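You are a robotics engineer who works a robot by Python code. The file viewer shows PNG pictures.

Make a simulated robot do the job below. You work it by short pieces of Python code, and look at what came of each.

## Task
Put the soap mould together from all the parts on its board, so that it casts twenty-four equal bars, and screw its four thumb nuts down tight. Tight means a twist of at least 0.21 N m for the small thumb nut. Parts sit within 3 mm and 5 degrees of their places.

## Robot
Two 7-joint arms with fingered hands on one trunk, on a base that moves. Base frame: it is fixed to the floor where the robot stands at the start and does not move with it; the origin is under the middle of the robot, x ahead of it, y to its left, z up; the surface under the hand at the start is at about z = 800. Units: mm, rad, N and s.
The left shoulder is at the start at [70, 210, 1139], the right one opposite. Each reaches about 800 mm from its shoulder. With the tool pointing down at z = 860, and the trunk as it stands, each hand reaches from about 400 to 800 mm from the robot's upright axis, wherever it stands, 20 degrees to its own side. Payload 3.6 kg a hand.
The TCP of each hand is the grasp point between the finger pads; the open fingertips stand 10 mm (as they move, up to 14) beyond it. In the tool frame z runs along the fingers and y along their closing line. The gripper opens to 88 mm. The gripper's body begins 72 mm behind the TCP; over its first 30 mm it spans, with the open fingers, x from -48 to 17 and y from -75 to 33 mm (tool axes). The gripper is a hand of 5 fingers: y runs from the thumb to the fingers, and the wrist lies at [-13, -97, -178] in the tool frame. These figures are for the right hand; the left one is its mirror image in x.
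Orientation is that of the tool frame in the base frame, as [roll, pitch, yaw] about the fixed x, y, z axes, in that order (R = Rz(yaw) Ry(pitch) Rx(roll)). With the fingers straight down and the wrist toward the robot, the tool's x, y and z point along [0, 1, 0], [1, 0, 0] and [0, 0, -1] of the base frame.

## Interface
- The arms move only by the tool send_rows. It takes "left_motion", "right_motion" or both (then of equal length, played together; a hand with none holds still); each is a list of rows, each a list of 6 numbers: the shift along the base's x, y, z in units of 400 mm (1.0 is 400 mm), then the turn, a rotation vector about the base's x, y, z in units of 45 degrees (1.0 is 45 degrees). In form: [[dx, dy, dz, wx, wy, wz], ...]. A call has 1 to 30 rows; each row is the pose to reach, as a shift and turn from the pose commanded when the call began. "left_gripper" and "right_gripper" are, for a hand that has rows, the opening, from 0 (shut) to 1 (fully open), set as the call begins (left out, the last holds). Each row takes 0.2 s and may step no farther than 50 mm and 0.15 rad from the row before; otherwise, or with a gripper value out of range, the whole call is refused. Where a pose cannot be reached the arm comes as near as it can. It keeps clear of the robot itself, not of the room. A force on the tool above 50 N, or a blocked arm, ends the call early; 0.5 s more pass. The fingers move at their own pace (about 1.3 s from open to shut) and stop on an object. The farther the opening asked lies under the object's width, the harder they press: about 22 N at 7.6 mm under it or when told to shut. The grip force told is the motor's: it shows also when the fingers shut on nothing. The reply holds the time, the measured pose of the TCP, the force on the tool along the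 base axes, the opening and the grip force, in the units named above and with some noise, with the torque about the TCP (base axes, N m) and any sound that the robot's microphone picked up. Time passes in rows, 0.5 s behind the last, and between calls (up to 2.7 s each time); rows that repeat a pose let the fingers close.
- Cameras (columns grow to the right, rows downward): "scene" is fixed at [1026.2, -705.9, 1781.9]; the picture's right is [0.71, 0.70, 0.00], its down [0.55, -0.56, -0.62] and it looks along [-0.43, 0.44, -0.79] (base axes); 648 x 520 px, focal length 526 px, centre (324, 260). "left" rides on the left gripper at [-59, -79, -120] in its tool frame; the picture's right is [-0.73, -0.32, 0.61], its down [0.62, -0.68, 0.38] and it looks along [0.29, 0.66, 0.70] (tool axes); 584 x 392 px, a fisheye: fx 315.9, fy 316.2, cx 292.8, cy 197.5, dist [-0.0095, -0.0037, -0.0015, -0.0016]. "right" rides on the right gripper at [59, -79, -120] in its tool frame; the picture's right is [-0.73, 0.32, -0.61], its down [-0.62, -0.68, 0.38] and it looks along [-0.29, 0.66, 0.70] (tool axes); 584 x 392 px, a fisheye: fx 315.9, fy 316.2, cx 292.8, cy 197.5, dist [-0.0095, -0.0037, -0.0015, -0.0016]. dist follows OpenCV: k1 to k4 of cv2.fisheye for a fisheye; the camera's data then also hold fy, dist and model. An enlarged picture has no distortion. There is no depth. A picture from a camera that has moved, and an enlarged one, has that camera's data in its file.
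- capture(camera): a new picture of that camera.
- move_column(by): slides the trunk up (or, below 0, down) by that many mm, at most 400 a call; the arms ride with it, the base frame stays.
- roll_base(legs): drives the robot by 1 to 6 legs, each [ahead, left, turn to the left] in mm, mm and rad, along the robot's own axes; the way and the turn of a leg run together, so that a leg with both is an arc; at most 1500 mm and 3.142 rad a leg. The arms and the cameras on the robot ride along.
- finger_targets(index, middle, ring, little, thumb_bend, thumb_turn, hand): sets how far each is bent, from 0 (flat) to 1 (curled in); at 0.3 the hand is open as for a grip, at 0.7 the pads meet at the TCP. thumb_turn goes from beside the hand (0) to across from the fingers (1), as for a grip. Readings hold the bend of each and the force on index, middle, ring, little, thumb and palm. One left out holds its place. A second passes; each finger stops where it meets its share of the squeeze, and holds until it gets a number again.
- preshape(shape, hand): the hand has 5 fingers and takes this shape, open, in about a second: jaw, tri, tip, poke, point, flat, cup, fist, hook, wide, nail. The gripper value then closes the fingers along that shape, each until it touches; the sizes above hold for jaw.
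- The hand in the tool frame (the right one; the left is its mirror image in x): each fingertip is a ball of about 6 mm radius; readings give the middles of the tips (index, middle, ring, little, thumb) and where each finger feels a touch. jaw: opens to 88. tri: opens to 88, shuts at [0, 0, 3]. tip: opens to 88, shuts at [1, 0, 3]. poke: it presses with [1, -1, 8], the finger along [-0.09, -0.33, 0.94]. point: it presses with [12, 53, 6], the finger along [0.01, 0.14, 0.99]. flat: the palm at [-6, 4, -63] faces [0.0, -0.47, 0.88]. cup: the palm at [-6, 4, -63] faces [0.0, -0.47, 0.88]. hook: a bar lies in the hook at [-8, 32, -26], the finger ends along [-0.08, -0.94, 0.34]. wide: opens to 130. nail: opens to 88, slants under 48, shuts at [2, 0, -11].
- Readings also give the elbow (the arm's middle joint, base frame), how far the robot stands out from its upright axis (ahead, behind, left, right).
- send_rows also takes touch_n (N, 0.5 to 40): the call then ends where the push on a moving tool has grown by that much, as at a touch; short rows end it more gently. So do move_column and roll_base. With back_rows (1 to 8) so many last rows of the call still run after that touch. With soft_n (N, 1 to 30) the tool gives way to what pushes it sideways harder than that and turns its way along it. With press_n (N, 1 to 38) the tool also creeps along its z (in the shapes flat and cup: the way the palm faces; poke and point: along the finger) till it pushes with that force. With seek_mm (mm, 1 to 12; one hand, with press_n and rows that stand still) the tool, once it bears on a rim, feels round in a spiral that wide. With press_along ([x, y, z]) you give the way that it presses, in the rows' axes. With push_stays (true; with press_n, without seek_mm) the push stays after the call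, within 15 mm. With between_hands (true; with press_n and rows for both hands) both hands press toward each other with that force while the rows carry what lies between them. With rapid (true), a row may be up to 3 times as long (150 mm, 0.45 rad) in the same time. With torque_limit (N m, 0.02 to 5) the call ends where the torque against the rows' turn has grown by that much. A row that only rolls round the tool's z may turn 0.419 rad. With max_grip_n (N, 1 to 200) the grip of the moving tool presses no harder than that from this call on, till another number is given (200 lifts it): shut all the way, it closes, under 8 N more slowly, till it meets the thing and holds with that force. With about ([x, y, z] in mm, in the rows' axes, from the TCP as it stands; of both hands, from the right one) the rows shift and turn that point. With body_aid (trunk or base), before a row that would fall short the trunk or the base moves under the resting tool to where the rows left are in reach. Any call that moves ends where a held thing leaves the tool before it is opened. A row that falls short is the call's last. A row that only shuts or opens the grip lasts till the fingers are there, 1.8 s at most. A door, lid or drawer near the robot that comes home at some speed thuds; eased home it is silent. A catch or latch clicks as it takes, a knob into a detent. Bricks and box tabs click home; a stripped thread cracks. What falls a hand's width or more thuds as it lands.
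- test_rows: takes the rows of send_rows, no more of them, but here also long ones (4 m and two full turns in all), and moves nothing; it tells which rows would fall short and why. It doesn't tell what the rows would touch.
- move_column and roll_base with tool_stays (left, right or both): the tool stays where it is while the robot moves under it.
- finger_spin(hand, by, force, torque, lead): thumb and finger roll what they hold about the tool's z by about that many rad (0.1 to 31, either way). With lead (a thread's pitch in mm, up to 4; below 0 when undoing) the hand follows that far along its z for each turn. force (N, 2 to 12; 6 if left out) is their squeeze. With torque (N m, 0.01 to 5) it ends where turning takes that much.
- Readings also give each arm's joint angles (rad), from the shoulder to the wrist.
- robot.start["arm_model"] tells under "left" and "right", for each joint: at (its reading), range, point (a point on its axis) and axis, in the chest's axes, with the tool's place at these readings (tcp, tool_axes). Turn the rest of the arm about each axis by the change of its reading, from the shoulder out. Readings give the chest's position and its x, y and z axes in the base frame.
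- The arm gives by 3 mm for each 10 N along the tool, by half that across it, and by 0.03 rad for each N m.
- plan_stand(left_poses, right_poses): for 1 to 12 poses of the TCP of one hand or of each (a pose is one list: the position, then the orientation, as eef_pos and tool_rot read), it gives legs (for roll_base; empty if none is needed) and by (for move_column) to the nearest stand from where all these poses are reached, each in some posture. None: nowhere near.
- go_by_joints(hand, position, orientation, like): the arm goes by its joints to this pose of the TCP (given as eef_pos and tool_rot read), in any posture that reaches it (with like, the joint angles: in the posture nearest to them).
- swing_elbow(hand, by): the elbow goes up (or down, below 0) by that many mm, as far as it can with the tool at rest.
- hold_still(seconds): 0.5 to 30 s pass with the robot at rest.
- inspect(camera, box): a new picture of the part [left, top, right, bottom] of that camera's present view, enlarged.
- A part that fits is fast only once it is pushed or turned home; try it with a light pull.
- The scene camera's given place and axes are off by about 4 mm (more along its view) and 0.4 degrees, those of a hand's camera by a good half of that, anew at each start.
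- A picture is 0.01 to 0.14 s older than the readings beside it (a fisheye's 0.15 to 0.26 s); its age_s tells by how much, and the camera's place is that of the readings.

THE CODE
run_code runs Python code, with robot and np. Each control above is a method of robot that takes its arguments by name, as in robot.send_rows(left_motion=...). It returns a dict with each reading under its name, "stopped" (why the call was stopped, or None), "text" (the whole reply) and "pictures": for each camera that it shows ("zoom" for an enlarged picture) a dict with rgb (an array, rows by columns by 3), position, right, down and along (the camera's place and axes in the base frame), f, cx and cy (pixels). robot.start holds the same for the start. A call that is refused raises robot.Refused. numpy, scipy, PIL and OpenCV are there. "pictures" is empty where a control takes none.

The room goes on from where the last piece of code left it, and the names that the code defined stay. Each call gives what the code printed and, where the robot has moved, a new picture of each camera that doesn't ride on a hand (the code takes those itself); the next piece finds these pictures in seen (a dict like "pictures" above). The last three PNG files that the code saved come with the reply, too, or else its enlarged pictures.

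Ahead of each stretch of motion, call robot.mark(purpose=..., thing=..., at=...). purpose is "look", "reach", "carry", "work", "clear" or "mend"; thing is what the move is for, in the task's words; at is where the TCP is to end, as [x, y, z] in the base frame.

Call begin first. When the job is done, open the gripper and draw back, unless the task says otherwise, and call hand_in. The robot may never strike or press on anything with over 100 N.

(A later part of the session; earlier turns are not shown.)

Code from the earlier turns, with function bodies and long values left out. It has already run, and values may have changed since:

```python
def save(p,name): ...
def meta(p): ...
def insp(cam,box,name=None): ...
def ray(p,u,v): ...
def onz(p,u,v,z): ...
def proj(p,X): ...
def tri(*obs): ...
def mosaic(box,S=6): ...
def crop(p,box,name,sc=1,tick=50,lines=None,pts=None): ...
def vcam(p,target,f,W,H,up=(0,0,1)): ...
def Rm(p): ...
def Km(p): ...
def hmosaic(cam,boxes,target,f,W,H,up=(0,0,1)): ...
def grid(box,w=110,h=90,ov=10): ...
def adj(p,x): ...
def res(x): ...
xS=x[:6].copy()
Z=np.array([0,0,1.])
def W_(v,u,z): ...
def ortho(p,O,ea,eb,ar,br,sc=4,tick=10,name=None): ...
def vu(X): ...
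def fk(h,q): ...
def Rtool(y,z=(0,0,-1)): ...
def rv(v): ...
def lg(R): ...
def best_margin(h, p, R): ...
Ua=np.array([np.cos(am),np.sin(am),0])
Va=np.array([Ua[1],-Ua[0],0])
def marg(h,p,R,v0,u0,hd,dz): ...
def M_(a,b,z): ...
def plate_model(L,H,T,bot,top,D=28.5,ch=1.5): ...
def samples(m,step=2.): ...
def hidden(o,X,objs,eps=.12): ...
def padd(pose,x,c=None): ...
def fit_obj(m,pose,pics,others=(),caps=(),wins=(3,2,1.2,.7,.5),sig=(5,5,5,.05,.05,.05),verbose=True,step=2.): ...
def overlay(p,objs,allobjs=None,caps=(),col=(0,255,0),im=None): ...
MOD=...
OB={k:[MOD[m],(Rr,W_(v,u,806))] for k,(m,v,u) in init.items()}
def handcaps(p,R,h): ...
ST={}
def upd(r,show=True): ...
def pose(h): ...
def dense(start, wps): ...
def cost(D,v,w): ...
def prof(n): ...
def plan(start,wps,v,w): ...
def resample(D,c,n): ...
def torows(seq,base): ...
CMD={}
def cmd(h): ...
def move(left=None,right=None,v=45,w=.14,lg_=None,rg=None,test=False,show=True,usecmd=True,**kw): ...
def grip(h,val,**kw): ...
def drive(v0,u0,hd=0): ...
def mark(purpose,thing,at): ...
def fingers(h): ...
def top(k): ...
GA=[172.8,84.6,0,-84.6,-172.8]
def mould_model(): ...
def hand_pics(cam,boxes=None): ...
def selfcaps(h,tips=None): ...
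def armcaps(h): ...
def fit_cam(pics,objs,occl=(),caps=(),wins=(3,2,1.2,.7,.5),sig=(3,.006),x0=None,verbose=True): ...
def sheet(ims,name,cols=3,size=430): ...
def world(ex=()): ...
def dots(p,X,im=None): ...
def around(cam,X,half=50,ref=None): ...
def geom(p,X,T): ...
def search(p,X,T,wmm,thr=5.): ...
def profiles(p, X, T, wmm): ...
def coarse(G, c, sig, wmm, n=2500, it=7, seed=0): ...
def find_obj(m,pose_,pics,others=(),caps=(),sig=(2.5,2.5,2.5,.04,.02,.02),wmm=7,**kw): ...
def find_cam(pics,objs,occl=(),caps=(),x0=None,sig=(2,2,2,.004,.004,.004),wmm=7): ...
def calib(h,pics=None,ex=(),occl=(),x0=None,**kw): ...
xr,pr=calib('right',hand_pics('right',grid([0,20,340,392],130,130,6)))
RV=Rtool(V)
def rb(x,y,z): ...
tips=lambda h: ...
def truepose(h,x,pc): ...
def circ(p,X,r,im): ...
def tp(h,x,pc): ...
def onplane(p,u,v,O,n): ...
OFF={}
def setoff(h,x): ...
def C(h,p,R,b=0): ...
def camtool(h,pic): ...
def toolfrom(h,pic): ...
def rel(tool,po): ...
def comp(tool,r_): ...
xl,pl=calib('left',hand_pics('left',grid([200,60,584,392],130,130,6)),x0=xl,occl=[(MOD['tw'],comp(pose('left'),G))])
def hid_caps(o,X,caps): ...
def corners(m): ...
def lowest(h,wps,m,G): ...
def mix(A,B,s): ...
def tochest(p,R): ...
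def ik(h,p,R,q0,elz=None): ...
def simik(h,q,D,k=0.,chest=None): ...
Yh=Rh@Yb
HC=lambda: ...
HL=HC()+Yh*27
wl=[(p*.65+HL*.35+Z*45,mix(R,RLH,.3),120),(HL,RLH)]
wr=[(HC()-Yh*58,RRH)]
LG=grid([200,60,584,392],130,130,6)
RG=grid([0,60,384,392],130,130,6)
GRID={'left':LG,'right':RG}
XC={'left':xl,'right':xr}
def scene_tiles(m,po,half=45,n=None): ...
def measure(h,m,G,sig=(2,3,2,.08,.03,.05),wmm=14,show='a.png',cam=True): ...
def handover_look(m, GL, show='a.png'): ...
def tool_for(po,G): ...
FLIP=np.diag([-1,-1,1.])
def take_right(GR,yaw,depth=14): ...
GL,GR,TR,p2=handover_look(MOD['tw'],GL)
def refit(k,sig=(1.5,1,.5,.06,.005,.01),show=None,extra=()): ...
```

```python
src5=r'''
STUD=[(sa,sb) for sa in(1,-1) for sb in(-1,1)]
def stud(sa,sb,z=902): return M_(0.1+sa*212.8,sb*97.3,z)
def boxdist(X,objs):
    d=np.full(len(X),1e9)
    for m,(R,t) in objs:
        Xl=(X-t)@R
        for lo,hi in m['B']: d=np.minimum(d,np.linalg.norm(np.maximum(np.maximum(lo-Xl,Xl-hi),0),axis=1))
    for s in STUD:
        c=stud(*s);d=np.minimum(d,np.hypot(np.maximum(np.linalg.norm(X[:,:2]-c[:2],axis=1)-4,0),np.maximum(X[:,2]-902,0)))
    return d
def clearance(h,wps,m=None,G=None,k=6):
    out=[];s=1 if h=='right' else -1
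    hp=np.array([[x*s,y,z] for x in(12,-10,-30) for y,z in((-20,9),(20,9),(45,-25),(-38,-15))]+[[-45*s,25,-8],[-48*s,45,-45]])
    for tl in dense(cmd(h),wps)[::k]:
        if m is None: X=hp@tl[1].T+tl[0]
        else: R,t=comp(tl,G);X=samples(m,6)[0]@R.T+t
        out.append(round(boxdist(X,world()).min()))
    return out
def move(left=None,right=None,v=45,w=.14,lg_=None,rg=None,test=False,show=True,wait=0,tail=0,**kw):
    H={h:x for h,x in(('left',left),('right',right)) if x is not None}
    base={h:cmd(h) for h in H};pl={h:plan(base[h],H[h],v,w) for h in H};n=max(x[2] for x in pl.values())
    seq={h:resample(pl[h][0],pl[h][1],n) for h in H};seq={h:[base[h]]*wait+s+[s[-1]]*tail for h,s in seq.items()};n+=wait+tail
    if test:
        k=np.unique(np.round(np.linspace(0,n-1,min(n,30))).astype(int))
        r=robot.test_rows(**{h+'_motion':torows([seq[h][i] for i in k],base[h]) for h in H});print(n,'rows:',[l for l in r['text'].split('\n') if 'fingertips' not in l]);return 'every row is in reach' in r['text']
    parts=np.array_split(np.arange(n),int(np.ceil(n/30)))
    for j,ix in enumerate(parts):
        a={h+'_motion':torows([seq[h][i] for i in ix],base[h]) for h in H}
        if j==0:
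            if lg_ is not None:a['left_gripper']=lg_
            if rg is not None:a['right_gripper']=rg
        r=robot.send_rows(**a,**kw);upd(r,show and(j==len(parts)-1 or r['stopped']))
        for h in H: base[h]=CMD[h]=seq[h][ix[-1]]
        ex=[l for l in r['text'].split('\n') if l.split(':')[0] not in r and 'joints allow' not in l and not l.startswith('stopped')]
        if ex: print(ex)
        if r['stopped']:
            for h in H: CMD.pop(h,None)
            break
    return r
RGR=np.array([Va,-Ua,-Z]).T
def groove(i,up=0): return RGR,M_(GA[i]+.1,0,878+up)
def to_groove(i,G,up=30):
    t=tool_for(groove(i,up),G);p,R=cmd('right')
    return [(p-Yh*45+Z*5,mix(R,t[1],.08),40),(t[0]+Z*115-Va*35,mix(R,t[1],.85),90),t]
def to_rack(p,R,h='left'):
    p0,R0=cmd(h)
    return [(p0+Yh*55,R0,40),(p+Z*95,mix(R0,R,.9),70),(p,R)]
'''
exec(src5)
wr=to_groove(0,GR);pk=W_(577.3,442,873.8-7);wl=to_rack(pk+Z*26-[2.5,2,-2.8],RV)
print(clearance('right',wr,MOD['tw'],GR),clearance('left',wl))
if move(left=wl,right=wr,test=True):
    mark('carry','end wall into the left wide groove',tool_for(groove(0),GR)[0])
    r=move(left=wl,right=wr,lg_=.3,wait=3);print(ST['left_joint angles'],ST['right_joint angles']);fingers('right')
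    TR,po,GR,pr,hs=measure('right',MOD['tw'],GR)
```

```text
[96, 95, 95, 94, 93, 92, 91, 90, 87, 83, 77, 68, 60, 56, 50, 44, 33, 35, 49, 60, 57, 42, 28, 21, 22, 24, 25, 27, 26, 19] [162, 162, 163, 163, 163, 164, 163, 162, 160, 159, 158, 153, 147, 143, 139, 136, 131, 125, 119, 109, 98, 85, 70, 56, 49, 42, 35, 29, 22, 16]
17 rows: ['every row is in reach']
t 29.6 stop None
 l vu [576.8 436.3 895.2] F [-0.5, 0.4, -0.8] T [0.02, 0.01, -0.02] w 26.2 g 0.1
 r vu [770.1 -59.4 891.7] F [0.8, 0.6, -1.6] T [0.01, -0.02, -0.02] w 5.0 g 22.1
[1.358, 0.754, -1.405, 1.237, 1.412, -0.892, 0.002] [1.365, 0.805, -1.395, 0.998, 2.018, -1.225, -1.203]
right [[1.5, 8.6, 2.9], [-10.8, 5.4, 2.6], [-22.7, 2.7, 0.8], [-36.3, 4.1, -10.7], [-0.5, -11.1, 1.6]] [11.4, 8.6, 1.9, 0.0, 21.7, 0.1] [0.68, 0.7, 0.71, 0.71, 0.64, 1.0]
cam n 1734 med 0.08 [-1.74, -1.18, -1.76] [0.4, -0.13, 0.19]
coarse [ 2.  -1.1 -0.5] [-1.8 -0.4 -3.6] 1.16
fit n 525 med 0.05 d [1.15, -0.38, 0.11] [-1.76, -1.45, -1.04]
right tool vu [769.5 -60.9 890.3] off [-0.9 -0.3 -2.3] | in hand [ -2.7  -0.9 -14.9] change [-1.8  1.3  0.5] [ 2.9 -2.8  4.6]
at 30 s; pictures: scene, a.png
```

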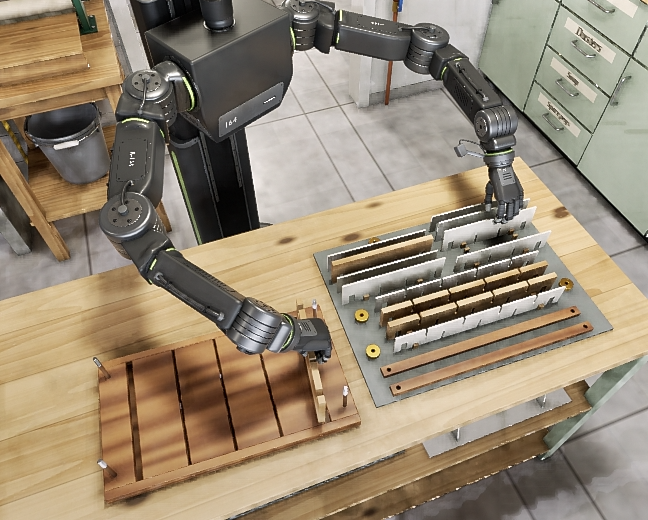

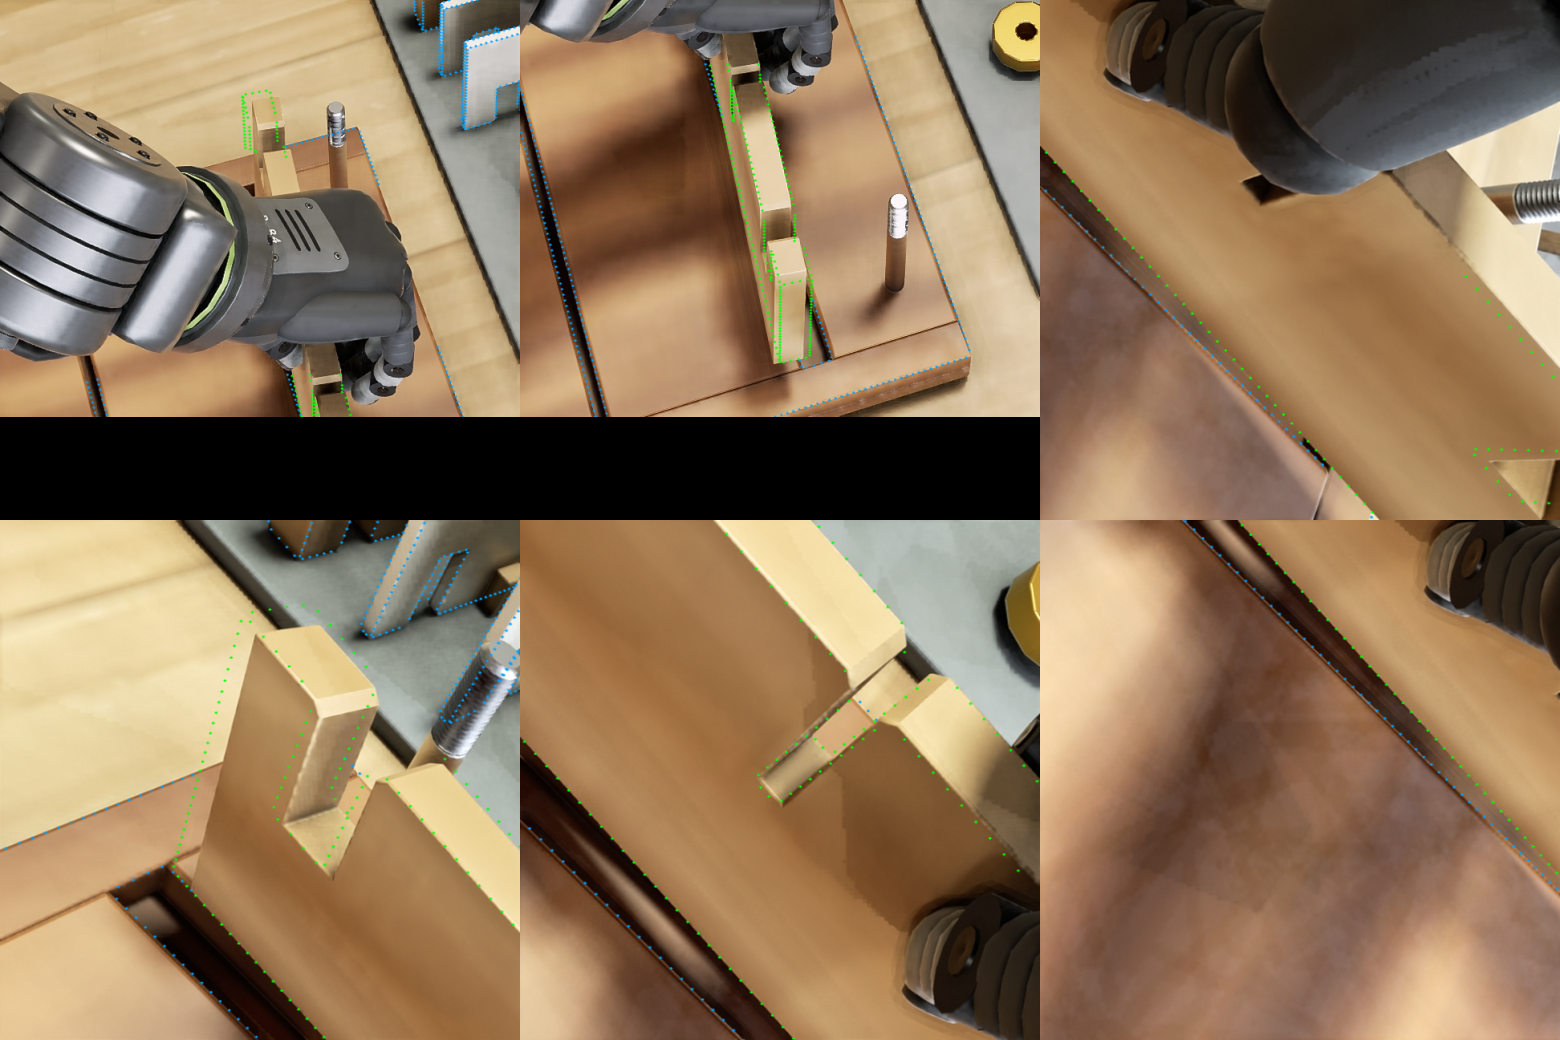

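```python
src6=r'''
def obj_prof(m,pose_,pics,others,caps,wmm):
    Pl,Tl=samples(m,2.5);R,t=pose_;X=Pl@R.T+t;T=Tl@R.T;c=t+R@np.array([0,0,m.get('H',0)/2]);G=[];vc={}
    for p in pics:
        key=tuple(np.round(p['position'],2))
        if key not in vc: vc[key]=~hidden(p['position'],X,[(m,pose_)]+list(others))&~hid_caps(p['position'],X,caps)
        v=vc[key]
        if v.any():G.append(profiles(p,X[v],T[v],wmm))
    return [(g,J@R,(Xx-c)@R) for g,J,Xx in [q for q in G if q is not None]],c
def score(m,pose_,pics,others,caps):
    G,c=obj_prof(m,pose_,pics,others,caps,6);return np.vstack([x[0] for x in G])[:,40].mean()
def find_obj(m,pose_,pics,others=(),caps=(),sig=(2.5,2.5,2.5,.04,.02,.02),wmm=7,tries=3,**kw):
    best=(-9,pose_);sig=np.array(sig,float);log=[];cur=pose_
    for k in range(tries):
        G,c=obj_prof(m,cur,pics,others,caps,wmm);x,s=coarse(G,np.zeros(3),sig*(1 if k<2 else .6),wmm,seed=k);x=np.kron(np.eye(2),cur[0])@x
        p2=fit_obj(m,padd(cur,x,c),pics,others,caps,wins=(1.5,.9,.5) if k else (2.5,1.5,.9,.5),verbose=False,**kw);s=score(m,p2,pics,others,caps);log.append(round(float(s),2))
        if s>best[0]: best=(s,p2)
        cur=best[1]
        if k and abs(log[-1]-log[-2])<.03: break
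    print('scores',log,end=' ');return fit_obj(m,best[1],pics,others,caps,wins=(.7,.5),**kw)
def showfit(m,po,pics,hs,name='a.png'):
    al=world()+[(m,po)];cnt=[np.sum((np.abs(proj(q,samples(m,8)[0]@po[0].T+po[1])-292)<292).all(1)) for q in pics];k=np.argsort(cnt)[::-1][:6-len(hs)]
    sheet([overlay(q,[(m,po)],al,'auto',im=overlay(q,world(),al,'auto',(0,160,255))) for q in hs+[pics[i] for i in k]],name,3,480)
def report(m,po,tgt):
    R,t=tgt;zz=m['H'] if R[2,2]<0 else 0;A=np.array([Ua,Va,Z])
    e=[A@((po[0]-R)@np.array([x,0,zz])+po[1]-t) for x in(-m['L']/2,m['L']/2)]
    print('lower corners off (a,b,z):',e[0].round(2).tolist(),e[1].round(2).tolist(),'rot',np.degrees(A@lg(po[0]@R.T)).round(2).tolist());return e
'''
exec(src6)
po=find_obj(MOD['tw'],po,pr+hs,world(),'auto',sig=(3,2,2,.05,.03,.03),wmm=10,tries=5);G1=rel(TR,po);print(G1[1],np.degrees(lg(G1[0]@FLIP)))
report(MOD['tw'],po,groove(0));showfit(MOD['tw'],po,pr,hs)
```

```text
scores [2.5, 2.5] fit n 911 med 0.05 d [0.0, -0.0, -0.0] [-0.0, 0.0, -0.0]
[ -2.2   0.3 -14.7] [ 3.3 -4.7 16. ]
lower corners off (a,b,z): [9.84, 8.19, 15.25] [-13.56, 5.77, 39.77] rot [-5.77, -2.82, -5.78]
at 30 s; pictures: a.png
```

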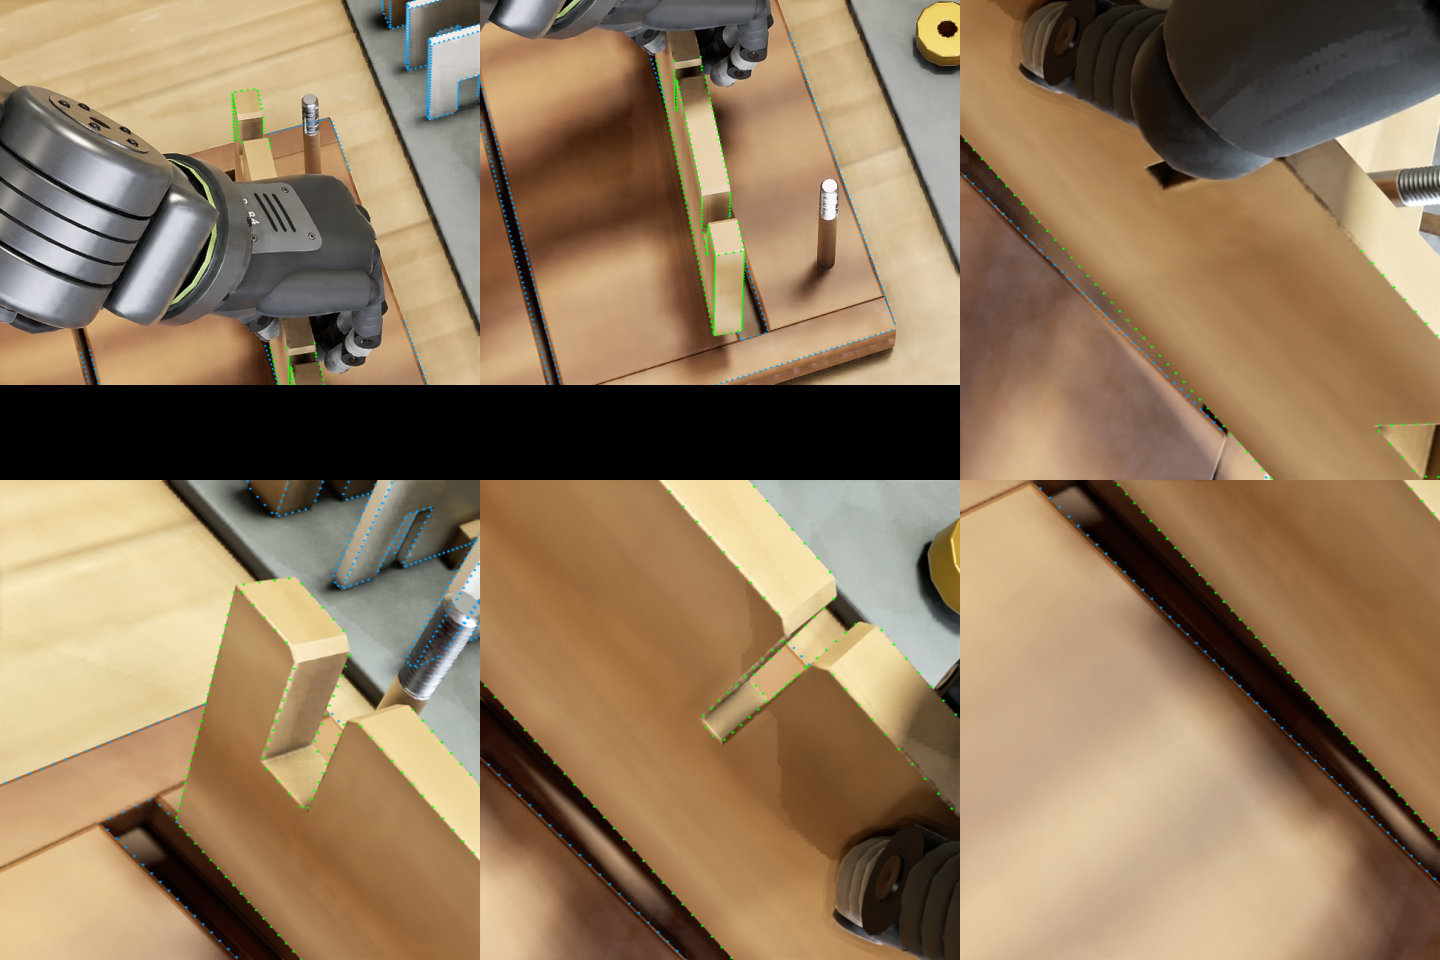

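```python
def align(po,tgt,h='right'):
    # the commanded tool pose that brings the measured part pose po to tgt
    p,R=cmd(h);p=p+OFF[h][0];dR=tgt[0]@po[0].T;return (dR@(p-po[1])+tgt[1]-OFF[h][0],dR@R)
GR=G1
r=move(right=[align(po,groove(0,21))],v=10,w=.06);fingers('right')
TR,po,GR,pr,hs=measure('right',MOD['tw'],GR,sig=(1.5,1.5,1.5,.04,.03,.04),wmm=10);e=report(MOD['tw'],po,groove(0))
```

```text
t 31.5 stop None
 l vu [576.8 436.5 895. ] F [0.0, -0.2, 0.3] T [0.0, 0.0, 0.0] w 26.2 g 0.1
 r vu [768.9 -61.7 886.7] F [1.3, -0.2, 0.0] T [-0.02, 0.02, -0.03] w 5.3 g 22.0
right [[3.9, 8.1, 3.2], [-7.0, 6.3, 4.1], [-23.2, 5.0, 0.5], [-37.3, 3.9, -10.5], [-3.8, -12.3, 2.4]] [9.8, 7.6, 2.5, 1.2, 21.1, 0.0] [0.7, 0.69, 0.7, 0.71, 0.63, 1.0]
cam n 2007 med 0.09 [-0.65, -1.24, -4.09] [0.25, -0.29, 0.13]
scores [2.07, 2.08] fit n 859 med 0.07 d [-0.04, 0.09, -0.1] [-0.05, -0.01, -0.01]
right tool vu [768.5 -61.8 882.7] off [-0.  -0.3 -4. ] | in hand [ -4.6  -0.7 -13.9] change [-2.3 -1.   0.8] [-0.5  1.2 -8. ]
lower corners off (a,b,z): [-15.64, 3.42, 19.6] [17.78, 1.05, 16.95] rot [0.7, 0.82, 8.05]
at 32 s; pictures: scene, a.png
```

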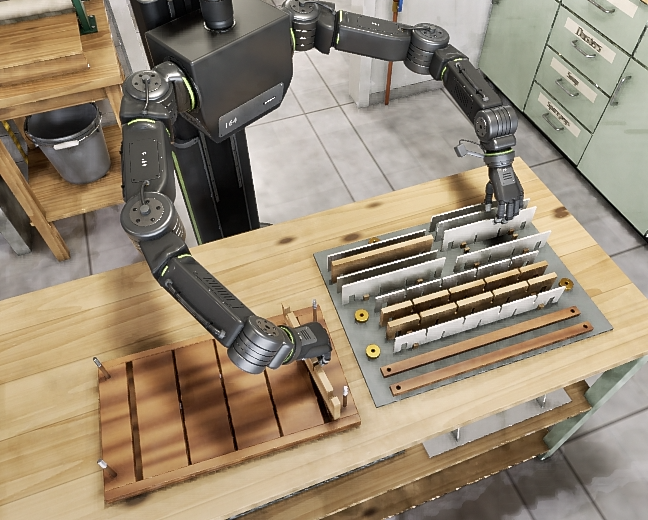

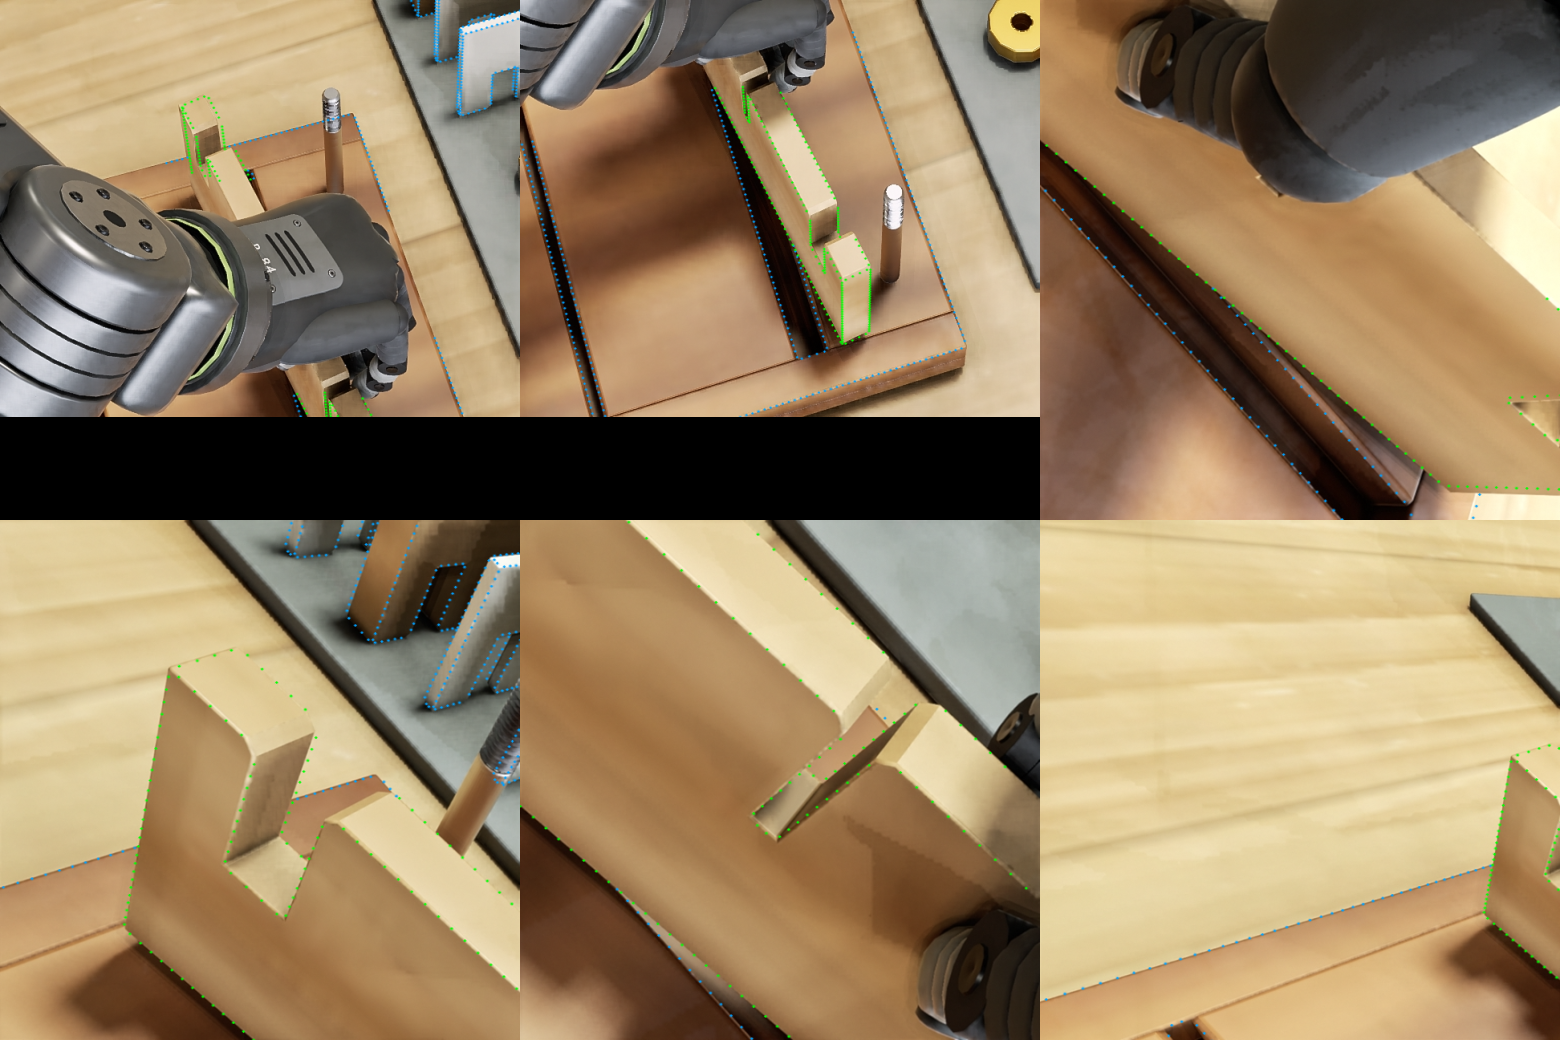

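```python
def inhand(h,m,G,sig=(1.5,1.5,1.5,.04,.03,.05),wmm=12,F=FLIP):
    pics=hand_pics(h,grid([60,20,420,392] if h=='right' else [164,20,524,392],140,140,6));T_=toolfrom(h,pics[0])
    po=find_obj(m,comp(T_,G),pics,(),'auto',sig=sig,wmm=wmm,verbose=False);G1=rel(T_,po);print(G1[1],np.degrees(lg(G1[0]@F)));return G1
for i in range(3):
    r=upd(robot.hold_still(seconds=.5),False);print(ST['time_s'],ST['right_width'],ST['right_finger_force'],end=' ');fingers('right');GR=inhand('right',MOD['tw'],GR)
```

```text
32.0 5.1 22.0 right [[3.2, 8.0, 3.0], [-10.1, 5.4, 3.6], [-22.8, 4.4, 0.1], [-36.7, 2.9, -11.8], [-1.6, -11.9, 2.5]] [9.8, 6.9, 2.1, 0.2, 18.6, 0.0] [0.69, 0.69, 0.7, 0.71, 0.63, 1.0]
Traceback (most recent call last):
  File "code40", line 6, in <module>
    r=upd(robot.hold_still(seconds=.5),False);print(ST['time_s'],ST['right_width'],ST['right_finger_force'],end=' ');fingers('right');GR=inhand('right',MOD['tw'],GR)
                                                                                                                                         ~~~~~~^^^^^^^^^^^^^^^^^^^^^^
  File "code40", line 4, in inhand
    po=find_obj(m,comp(T_,G),pics,(),'auto',sig=sig,wmm=wmm,verbose=False);G1=rel(T_,po);print(G1[1],np.degrees(lg(G1[0]@F)));return G1
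TypeError: fit_obj() got multiple values for keyword argument 'verbose'
at 32 s; pictures: scene, 315_zoom.png, 316_zoom.png, 317_zoom.png
```

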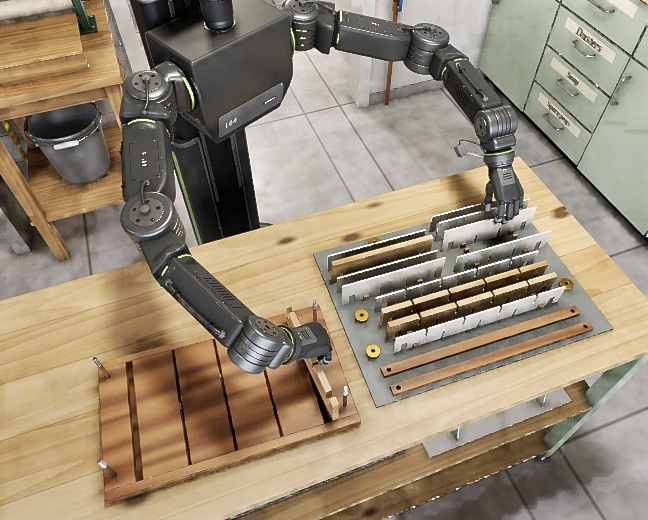

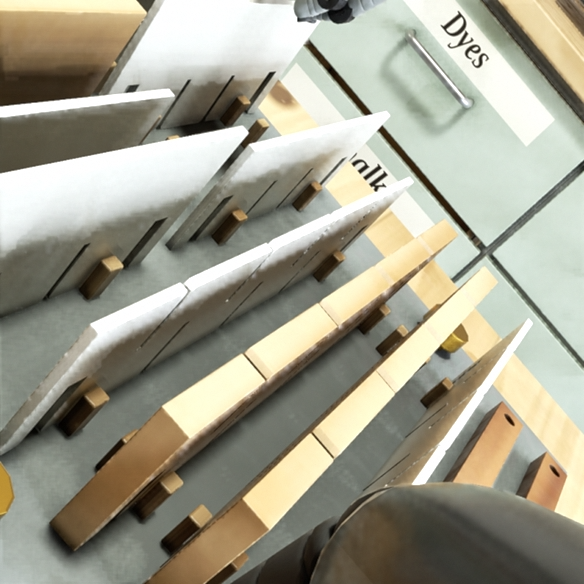

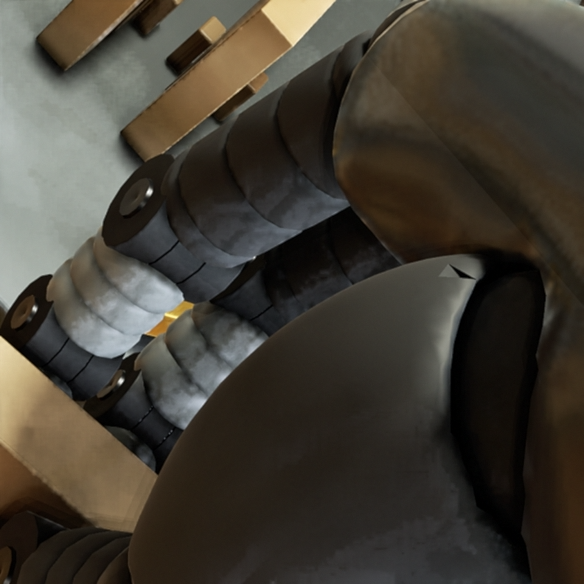

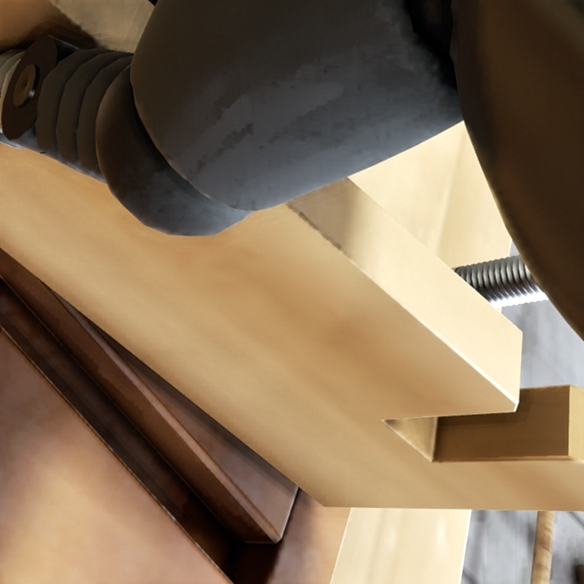

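```python
def inhand(h,m,G,sig=(1.5,1.5,1.5,.04,.03,.05),wmm=12,F=FLIP):
    pics=hand_pics(h,grid([60,20,420,392] if h=='right' else [164,20,524,392],140,140,6));T_=toolfrom(h,pics[0])
    po=find_obj(m,comp(T_,G),pics,(),'auto',sig=sig,wmm=wmm);G1=rel(T_,po);print('   ',G1[1],np.degrees(lg(G1[0]@F)));return G1
print(GR[1],np.degrees(lg(GR[0]@FLIP)))
GR=inhand('right',MOD['tw'],GR)
for i in range(2):
    r=upd(robot.hold_still(seconds=.5),False);print(ST['time_s'],ST['right_width'],ST['right_finger_force'],end=' ');fingers('right');GR=inhand('right',MOD['tw'],GR)
save(robot.capture(camera='right')['pictures']['right'],'a.png')
```

```text
[ -4.6  -0.7 -13.9] [ 2.7 -3.6  8. ]
scores [2.46, 2.46] fit n 524 med 0.03 d [0.0, 0.0, -0.0] [-0.0, -0.0, 0.0]
    [ -3.2  -1.5 -14.8] [ 2.2 -4.3  6.4]
32.5 5.5 21.8 right [[6.1, 7.9, 2.5], [-7.6, 6.2, 3.9], [-22.8, 4.4, 0.1], [-35.8, 4.9, -9.6], [-1.3, -12.8, 1.8]] [8.3, 9.1, 2.0, 0.3, 19.8, 0.0] [0.7, 0.7, 0.7, 0.71, 0.64, 1.0]
scores [2.52, 2.52] fit n 534 med 0.03 d [0.01, -0.01, 0.01] [0.01, 0.01, 0.01]
    [ -1.7  -2.7 -14.7] [ 0.4 -3.5  5.4]
33.0 4.4 22.0 right [[7.2, 7.6, 2.9], [-9.1, 5.9, 4.3], [-22.8, 4.4, 0.1], [-35.8, 3.0, -10.1], [-0.2, -12.1, 2.7]] [9.8, 6.9, 2.2, 0.4, 19.4, 0.0] [0.69, 0.69, 0.7, 0.71, 0.64, 1.0]
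scores [2.34, 2.34] fit n 522 med 0.03 d [-0.0, 0.0, 0.0] [-0.0, -0.0, -0.0]
    [ -1.5  -1.  -14.4] [ 2.4 -4.5  9.1]
at 33 s; pictures: scene, a.png
```

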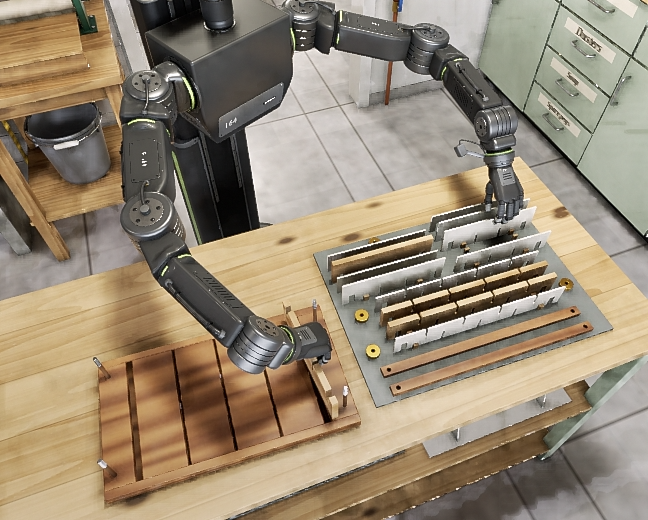

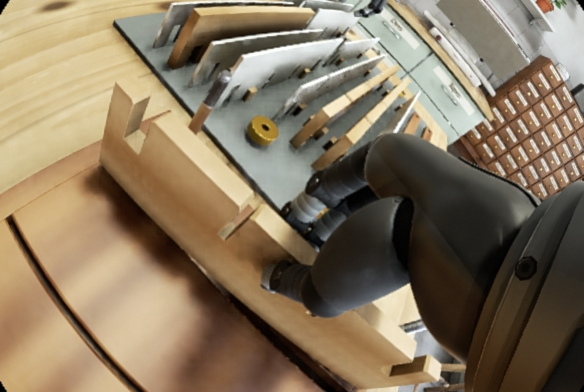

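```python
TR,po,GR,pr,hs=measure('right',MOD['tw'],GR,sig=(1.5,1.5,1.5,.04,.03,.04),wmm=10,show=None);e=report(MOD['tw'],po,groove(0))
Gm=(rv(np.radians([1.8,-4,6]))@FLIP,np.array([-2.5,-1.5,-14.5]))
r=move(right=[align(comp(TR,Gm),groove(0,22))],v=10,w=.06,max_grip_n=9,tail=2);fingers('right');GR=inhand('right',MOD['tw'],Gm)
for i in range(2):
    r=upd(robot.hold_still(seconds=.5),False);print(ST['time_s'],ST['right_width'],ST['right_finger_force'],end=' ');fingers('right');GR=inhand('right',MOD['tw'],GR)
save(robot.capture(camera='right')['pictures']['right'],'a.png')
```

```text
cam n 1992 med 0.09 [-0.66, -1.08, -3.9] [0.21, -0.29, 0.14]
scores [2.27, 2.27] fit n 965 med 0.06 d [0.0, -0.0, -0.0] [0.0, 0.0, 0.0]
right tool vu [768.5 -61.7 882.8] off [-0.  -0.2 -3.9] | in hand [ -1.3  -1.  -14.4] change [ 0.1  0.1 -0. ] [ 0.1 -0.1  0. ]
lower corners off (a,b,z): [-13.91, 1.19, 18.3] [14.59, -0.52, 19.7] rot [-0.27, 1.07, 6.87]
t 34.5 stop None
 l vu [576.8 436.3 895. ] F [0.5, 1.1, 0.3] T [-0.01, 0.0, 0.01] w 26.2 g 0.1
 r vu [766.7 -61.  890.7] F [0.1, 0.1, -1.2] T [-0.02, 0.02, -0.03] w 5.2 g 8.9
right [[5.9, 8.9, 3.2], [-10.1, 6.3, 4.2], [-24.6, 3.7, 2.0], [-35.8, 3.0, -10.1], [0.5, -13.1, 3.0]] [4.5, 3.0, 0.8, 0.0, 8.2, 0.1] [0.67, 0.7, 0.71, 0.71, 0.65, 1.0]
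scores [2.75, 2.75] fit n 546 med 0.03 d [0.02, -0.0, -0.02] [0.0, 0.01, 0.0]
    [ -1.1  -1.4 -13.9] [ 2.3 -5.7 12.1]
35.0 5.1 8.6 right [[5.9, 8.9, 3.2], [-9.1, 6.4, 4.2], [-24.6, 3.7, 2.0], [-36.0, 3.8, -10.0], [0.5, -13.1, 3.0]] [4.3, 3.0, 0.8, 0.1, 8.2, 0.1] [0.67, 0.69, 0.7, 0.71, 0.65, 1.0]
scores [2.65, 2.65] fit n 545 med 0.03 d [0.0, -0.01, 0.01] [0.0, 0.0, 0.0]
    [ -1.2  -1.4 -13.8] [ 2.4 -5.1 11.3]
35.5 5.1 9.0 right [[5.9, 8.9, 3.2], [-9.1, 6.4, 4.2], [-24.6, 3.7, 2.0], [-36.0, 3.8, -10.0], [0.5, -13.1, 3.0]] [4.3, 2.9, 0.8, 0.0, 8.2, 0.0] [0.67, 0.69, 0.7, 0.71, 0.65, 1.0]
scores [2.62, 2.62] fit n 543 med 0.03 d [0.0, -0.0, 0.0] [0.0, 0.0, 0.0]
    [ -1.2  -1.4 -13.8] [ 2.5 -5.1 11.3]
at 36 s; pictures: scene, a.png
```

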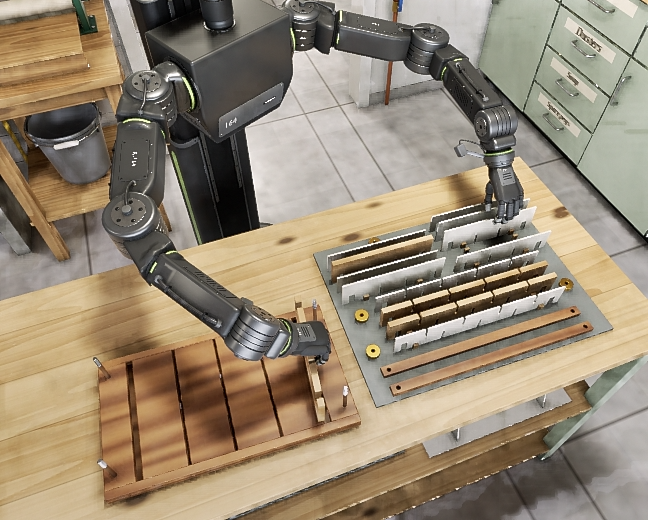

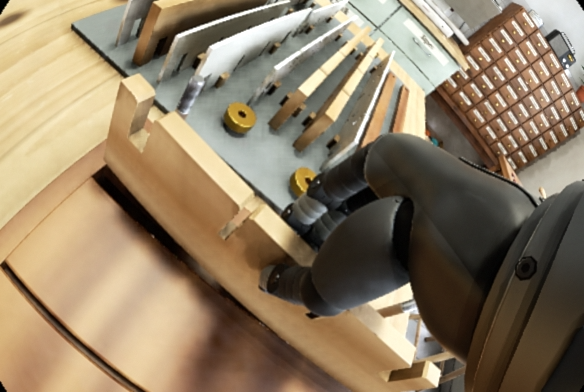

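```python
TR,po,GR,pr,hs=measure('right',MOD['tw'],GR,sig=(1,1,1,.02,.02,.02),wmm=8,show=None);e=report(MOD['tw'],po,groove(0))
r=move(right=[align(po,groove(0,16))],v=8,w=.05)
TR,po,GR,pr,hs=measure('right',MOD['tw'],GR,sig=(1,1,1,.02,.02,.02),wmm=8);e=report(MOD['tw'],po,groove(0))
```

```text
cam n 1956 med 0.09 [-1.34, -1.37, -2.11] [0.28, -0.23, 0.21]
scores [2.51, 2.51] fit n 966 med 0.05 d [0.0, -0.0, 0.0] [0.0, 0.0, 0.0]
right tool vu [767.1 -60.6 886.4] off [-0.4 -0.3 -3.3] | in hand [ -1.1  -1.3 -13.7] change [0.1 0.1 0.1] [ 0.1 -0.   0. ]
lower corners off (a,b,z): [9.37, -0.27, 20.09] [-12.39, -1.3, 23.92] rot [-0.87, -1.15, -5.24]
t 36.8 stop None
 l vu [576.8 436.5 895. ] F [-0.1, 0.3, -0.4] T [-0.01, 0.04, -0.02] w 26.2 g 0.0
 r vu [768.5 -59.9 883.2] F [1.0, -1.1, -0.1] T [-0.01, 0.01, 0.0] w 5.1 g 9.1
cam n 2051 med 0.09 [-1.03, -1.05, -3.86] [0.5, -0.2, -0.11]
scores [2.53, 2.53] fit n 984 med 0.06 d [0.0, -0.0, -0.0] [-0.0, 0.0, 0.0]
right tool vu [767.6 -59.9 880.4] off [-1.1  0.6 -3.4] | in hand [ -1.5  -1.  -13.2] change [-0.4  0.3  0.5] [ 0.1  0.5 -0.2]
lower corners off (a,b,z): [1.5, -1.16, 16.18] [0.17, -1.17, 14.65] rot [0.37, 0.01, -0.32]
at 37 s; pictures: scene, a.png
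```

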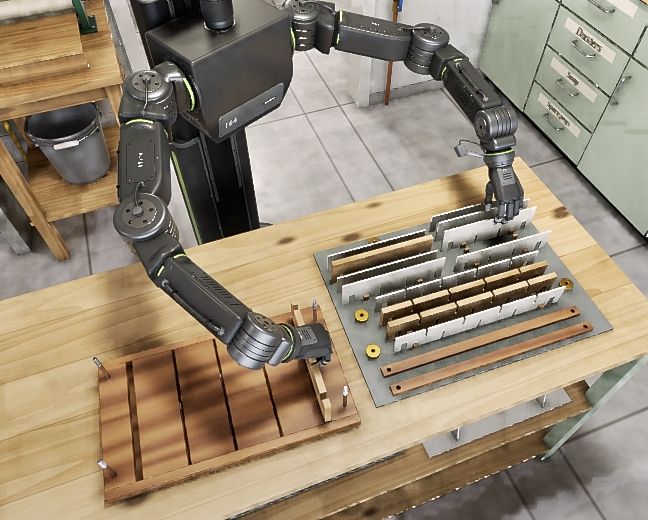

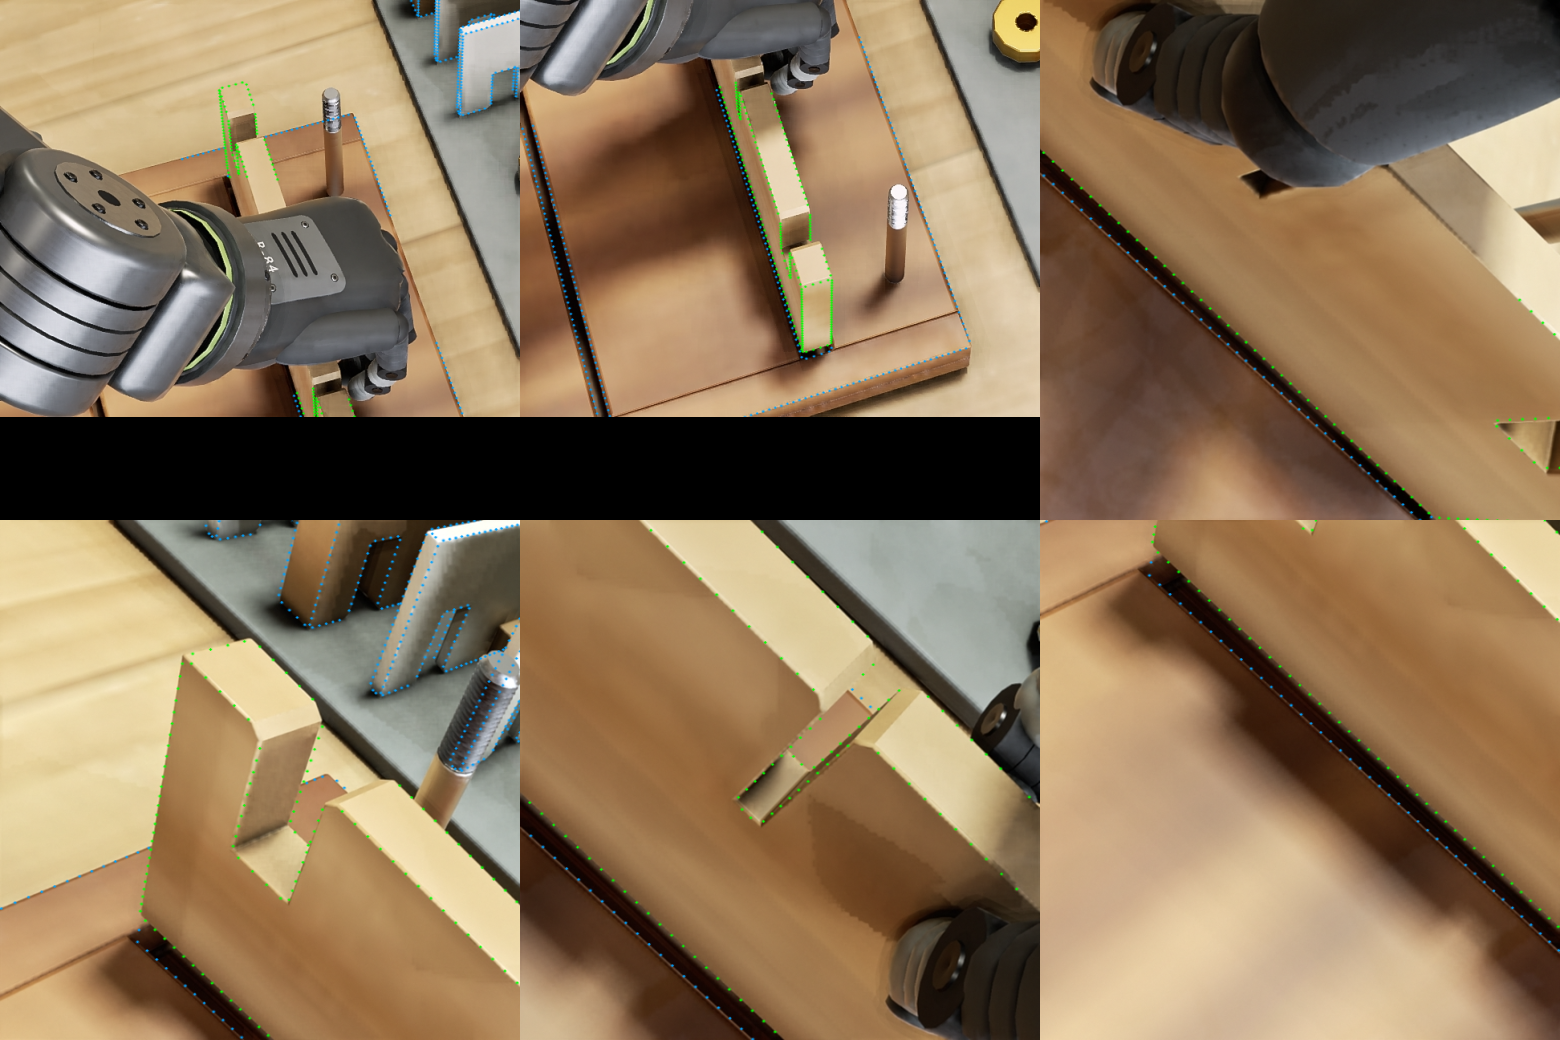

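```python
r=move(right=[align(po,groove(0,14.5)),align(po,groove(0,5))],v=3,w=.02,touch_n=6)
TR,po,GR,pr,hs=measure('right',MOD['tw'],GR,sig=(1,1,1,.02,.02,.02),wmm=8);e=report(MOD['tw'],po,groove(0))
```

```text
t 38.7 stop None
 l vu [576.5 436.5 895.1] F [-1.1, -0.5, 0.0] T [0.02, 0.01, -0.04] w 26.2 g 0.0
 r vu [769.1 -59.5 872.4] F [0.0, 0.6, -0.1] T [0.02, 0.0, 0.01] w 5.2 g 8.7
cam n 1558 med 0.10 [-1.78, -0.23, -3.86] [0.35, -0.29, 0.17]
scores [2.33, 2.33] fit n 792 med 0.07 d [0.01, -0.01, 0.0] [0.0, 0.0, 0.0]
right tool vu [768.6 -61.1 869.8] off [-1.   0.3 -3.6] | in hand [ -0.1  -1.2 -13.7] change [ 1.3 -0.2 -0.4] [-0.1 -3.2  0.2]
lower corners off (a,b,z): [0.2, 2.66, -0.74] [0.03, 2.34, 11.53] rot [-2.95, 0.69, -0.03]
at 39 s; pictures: scene, a.png
```

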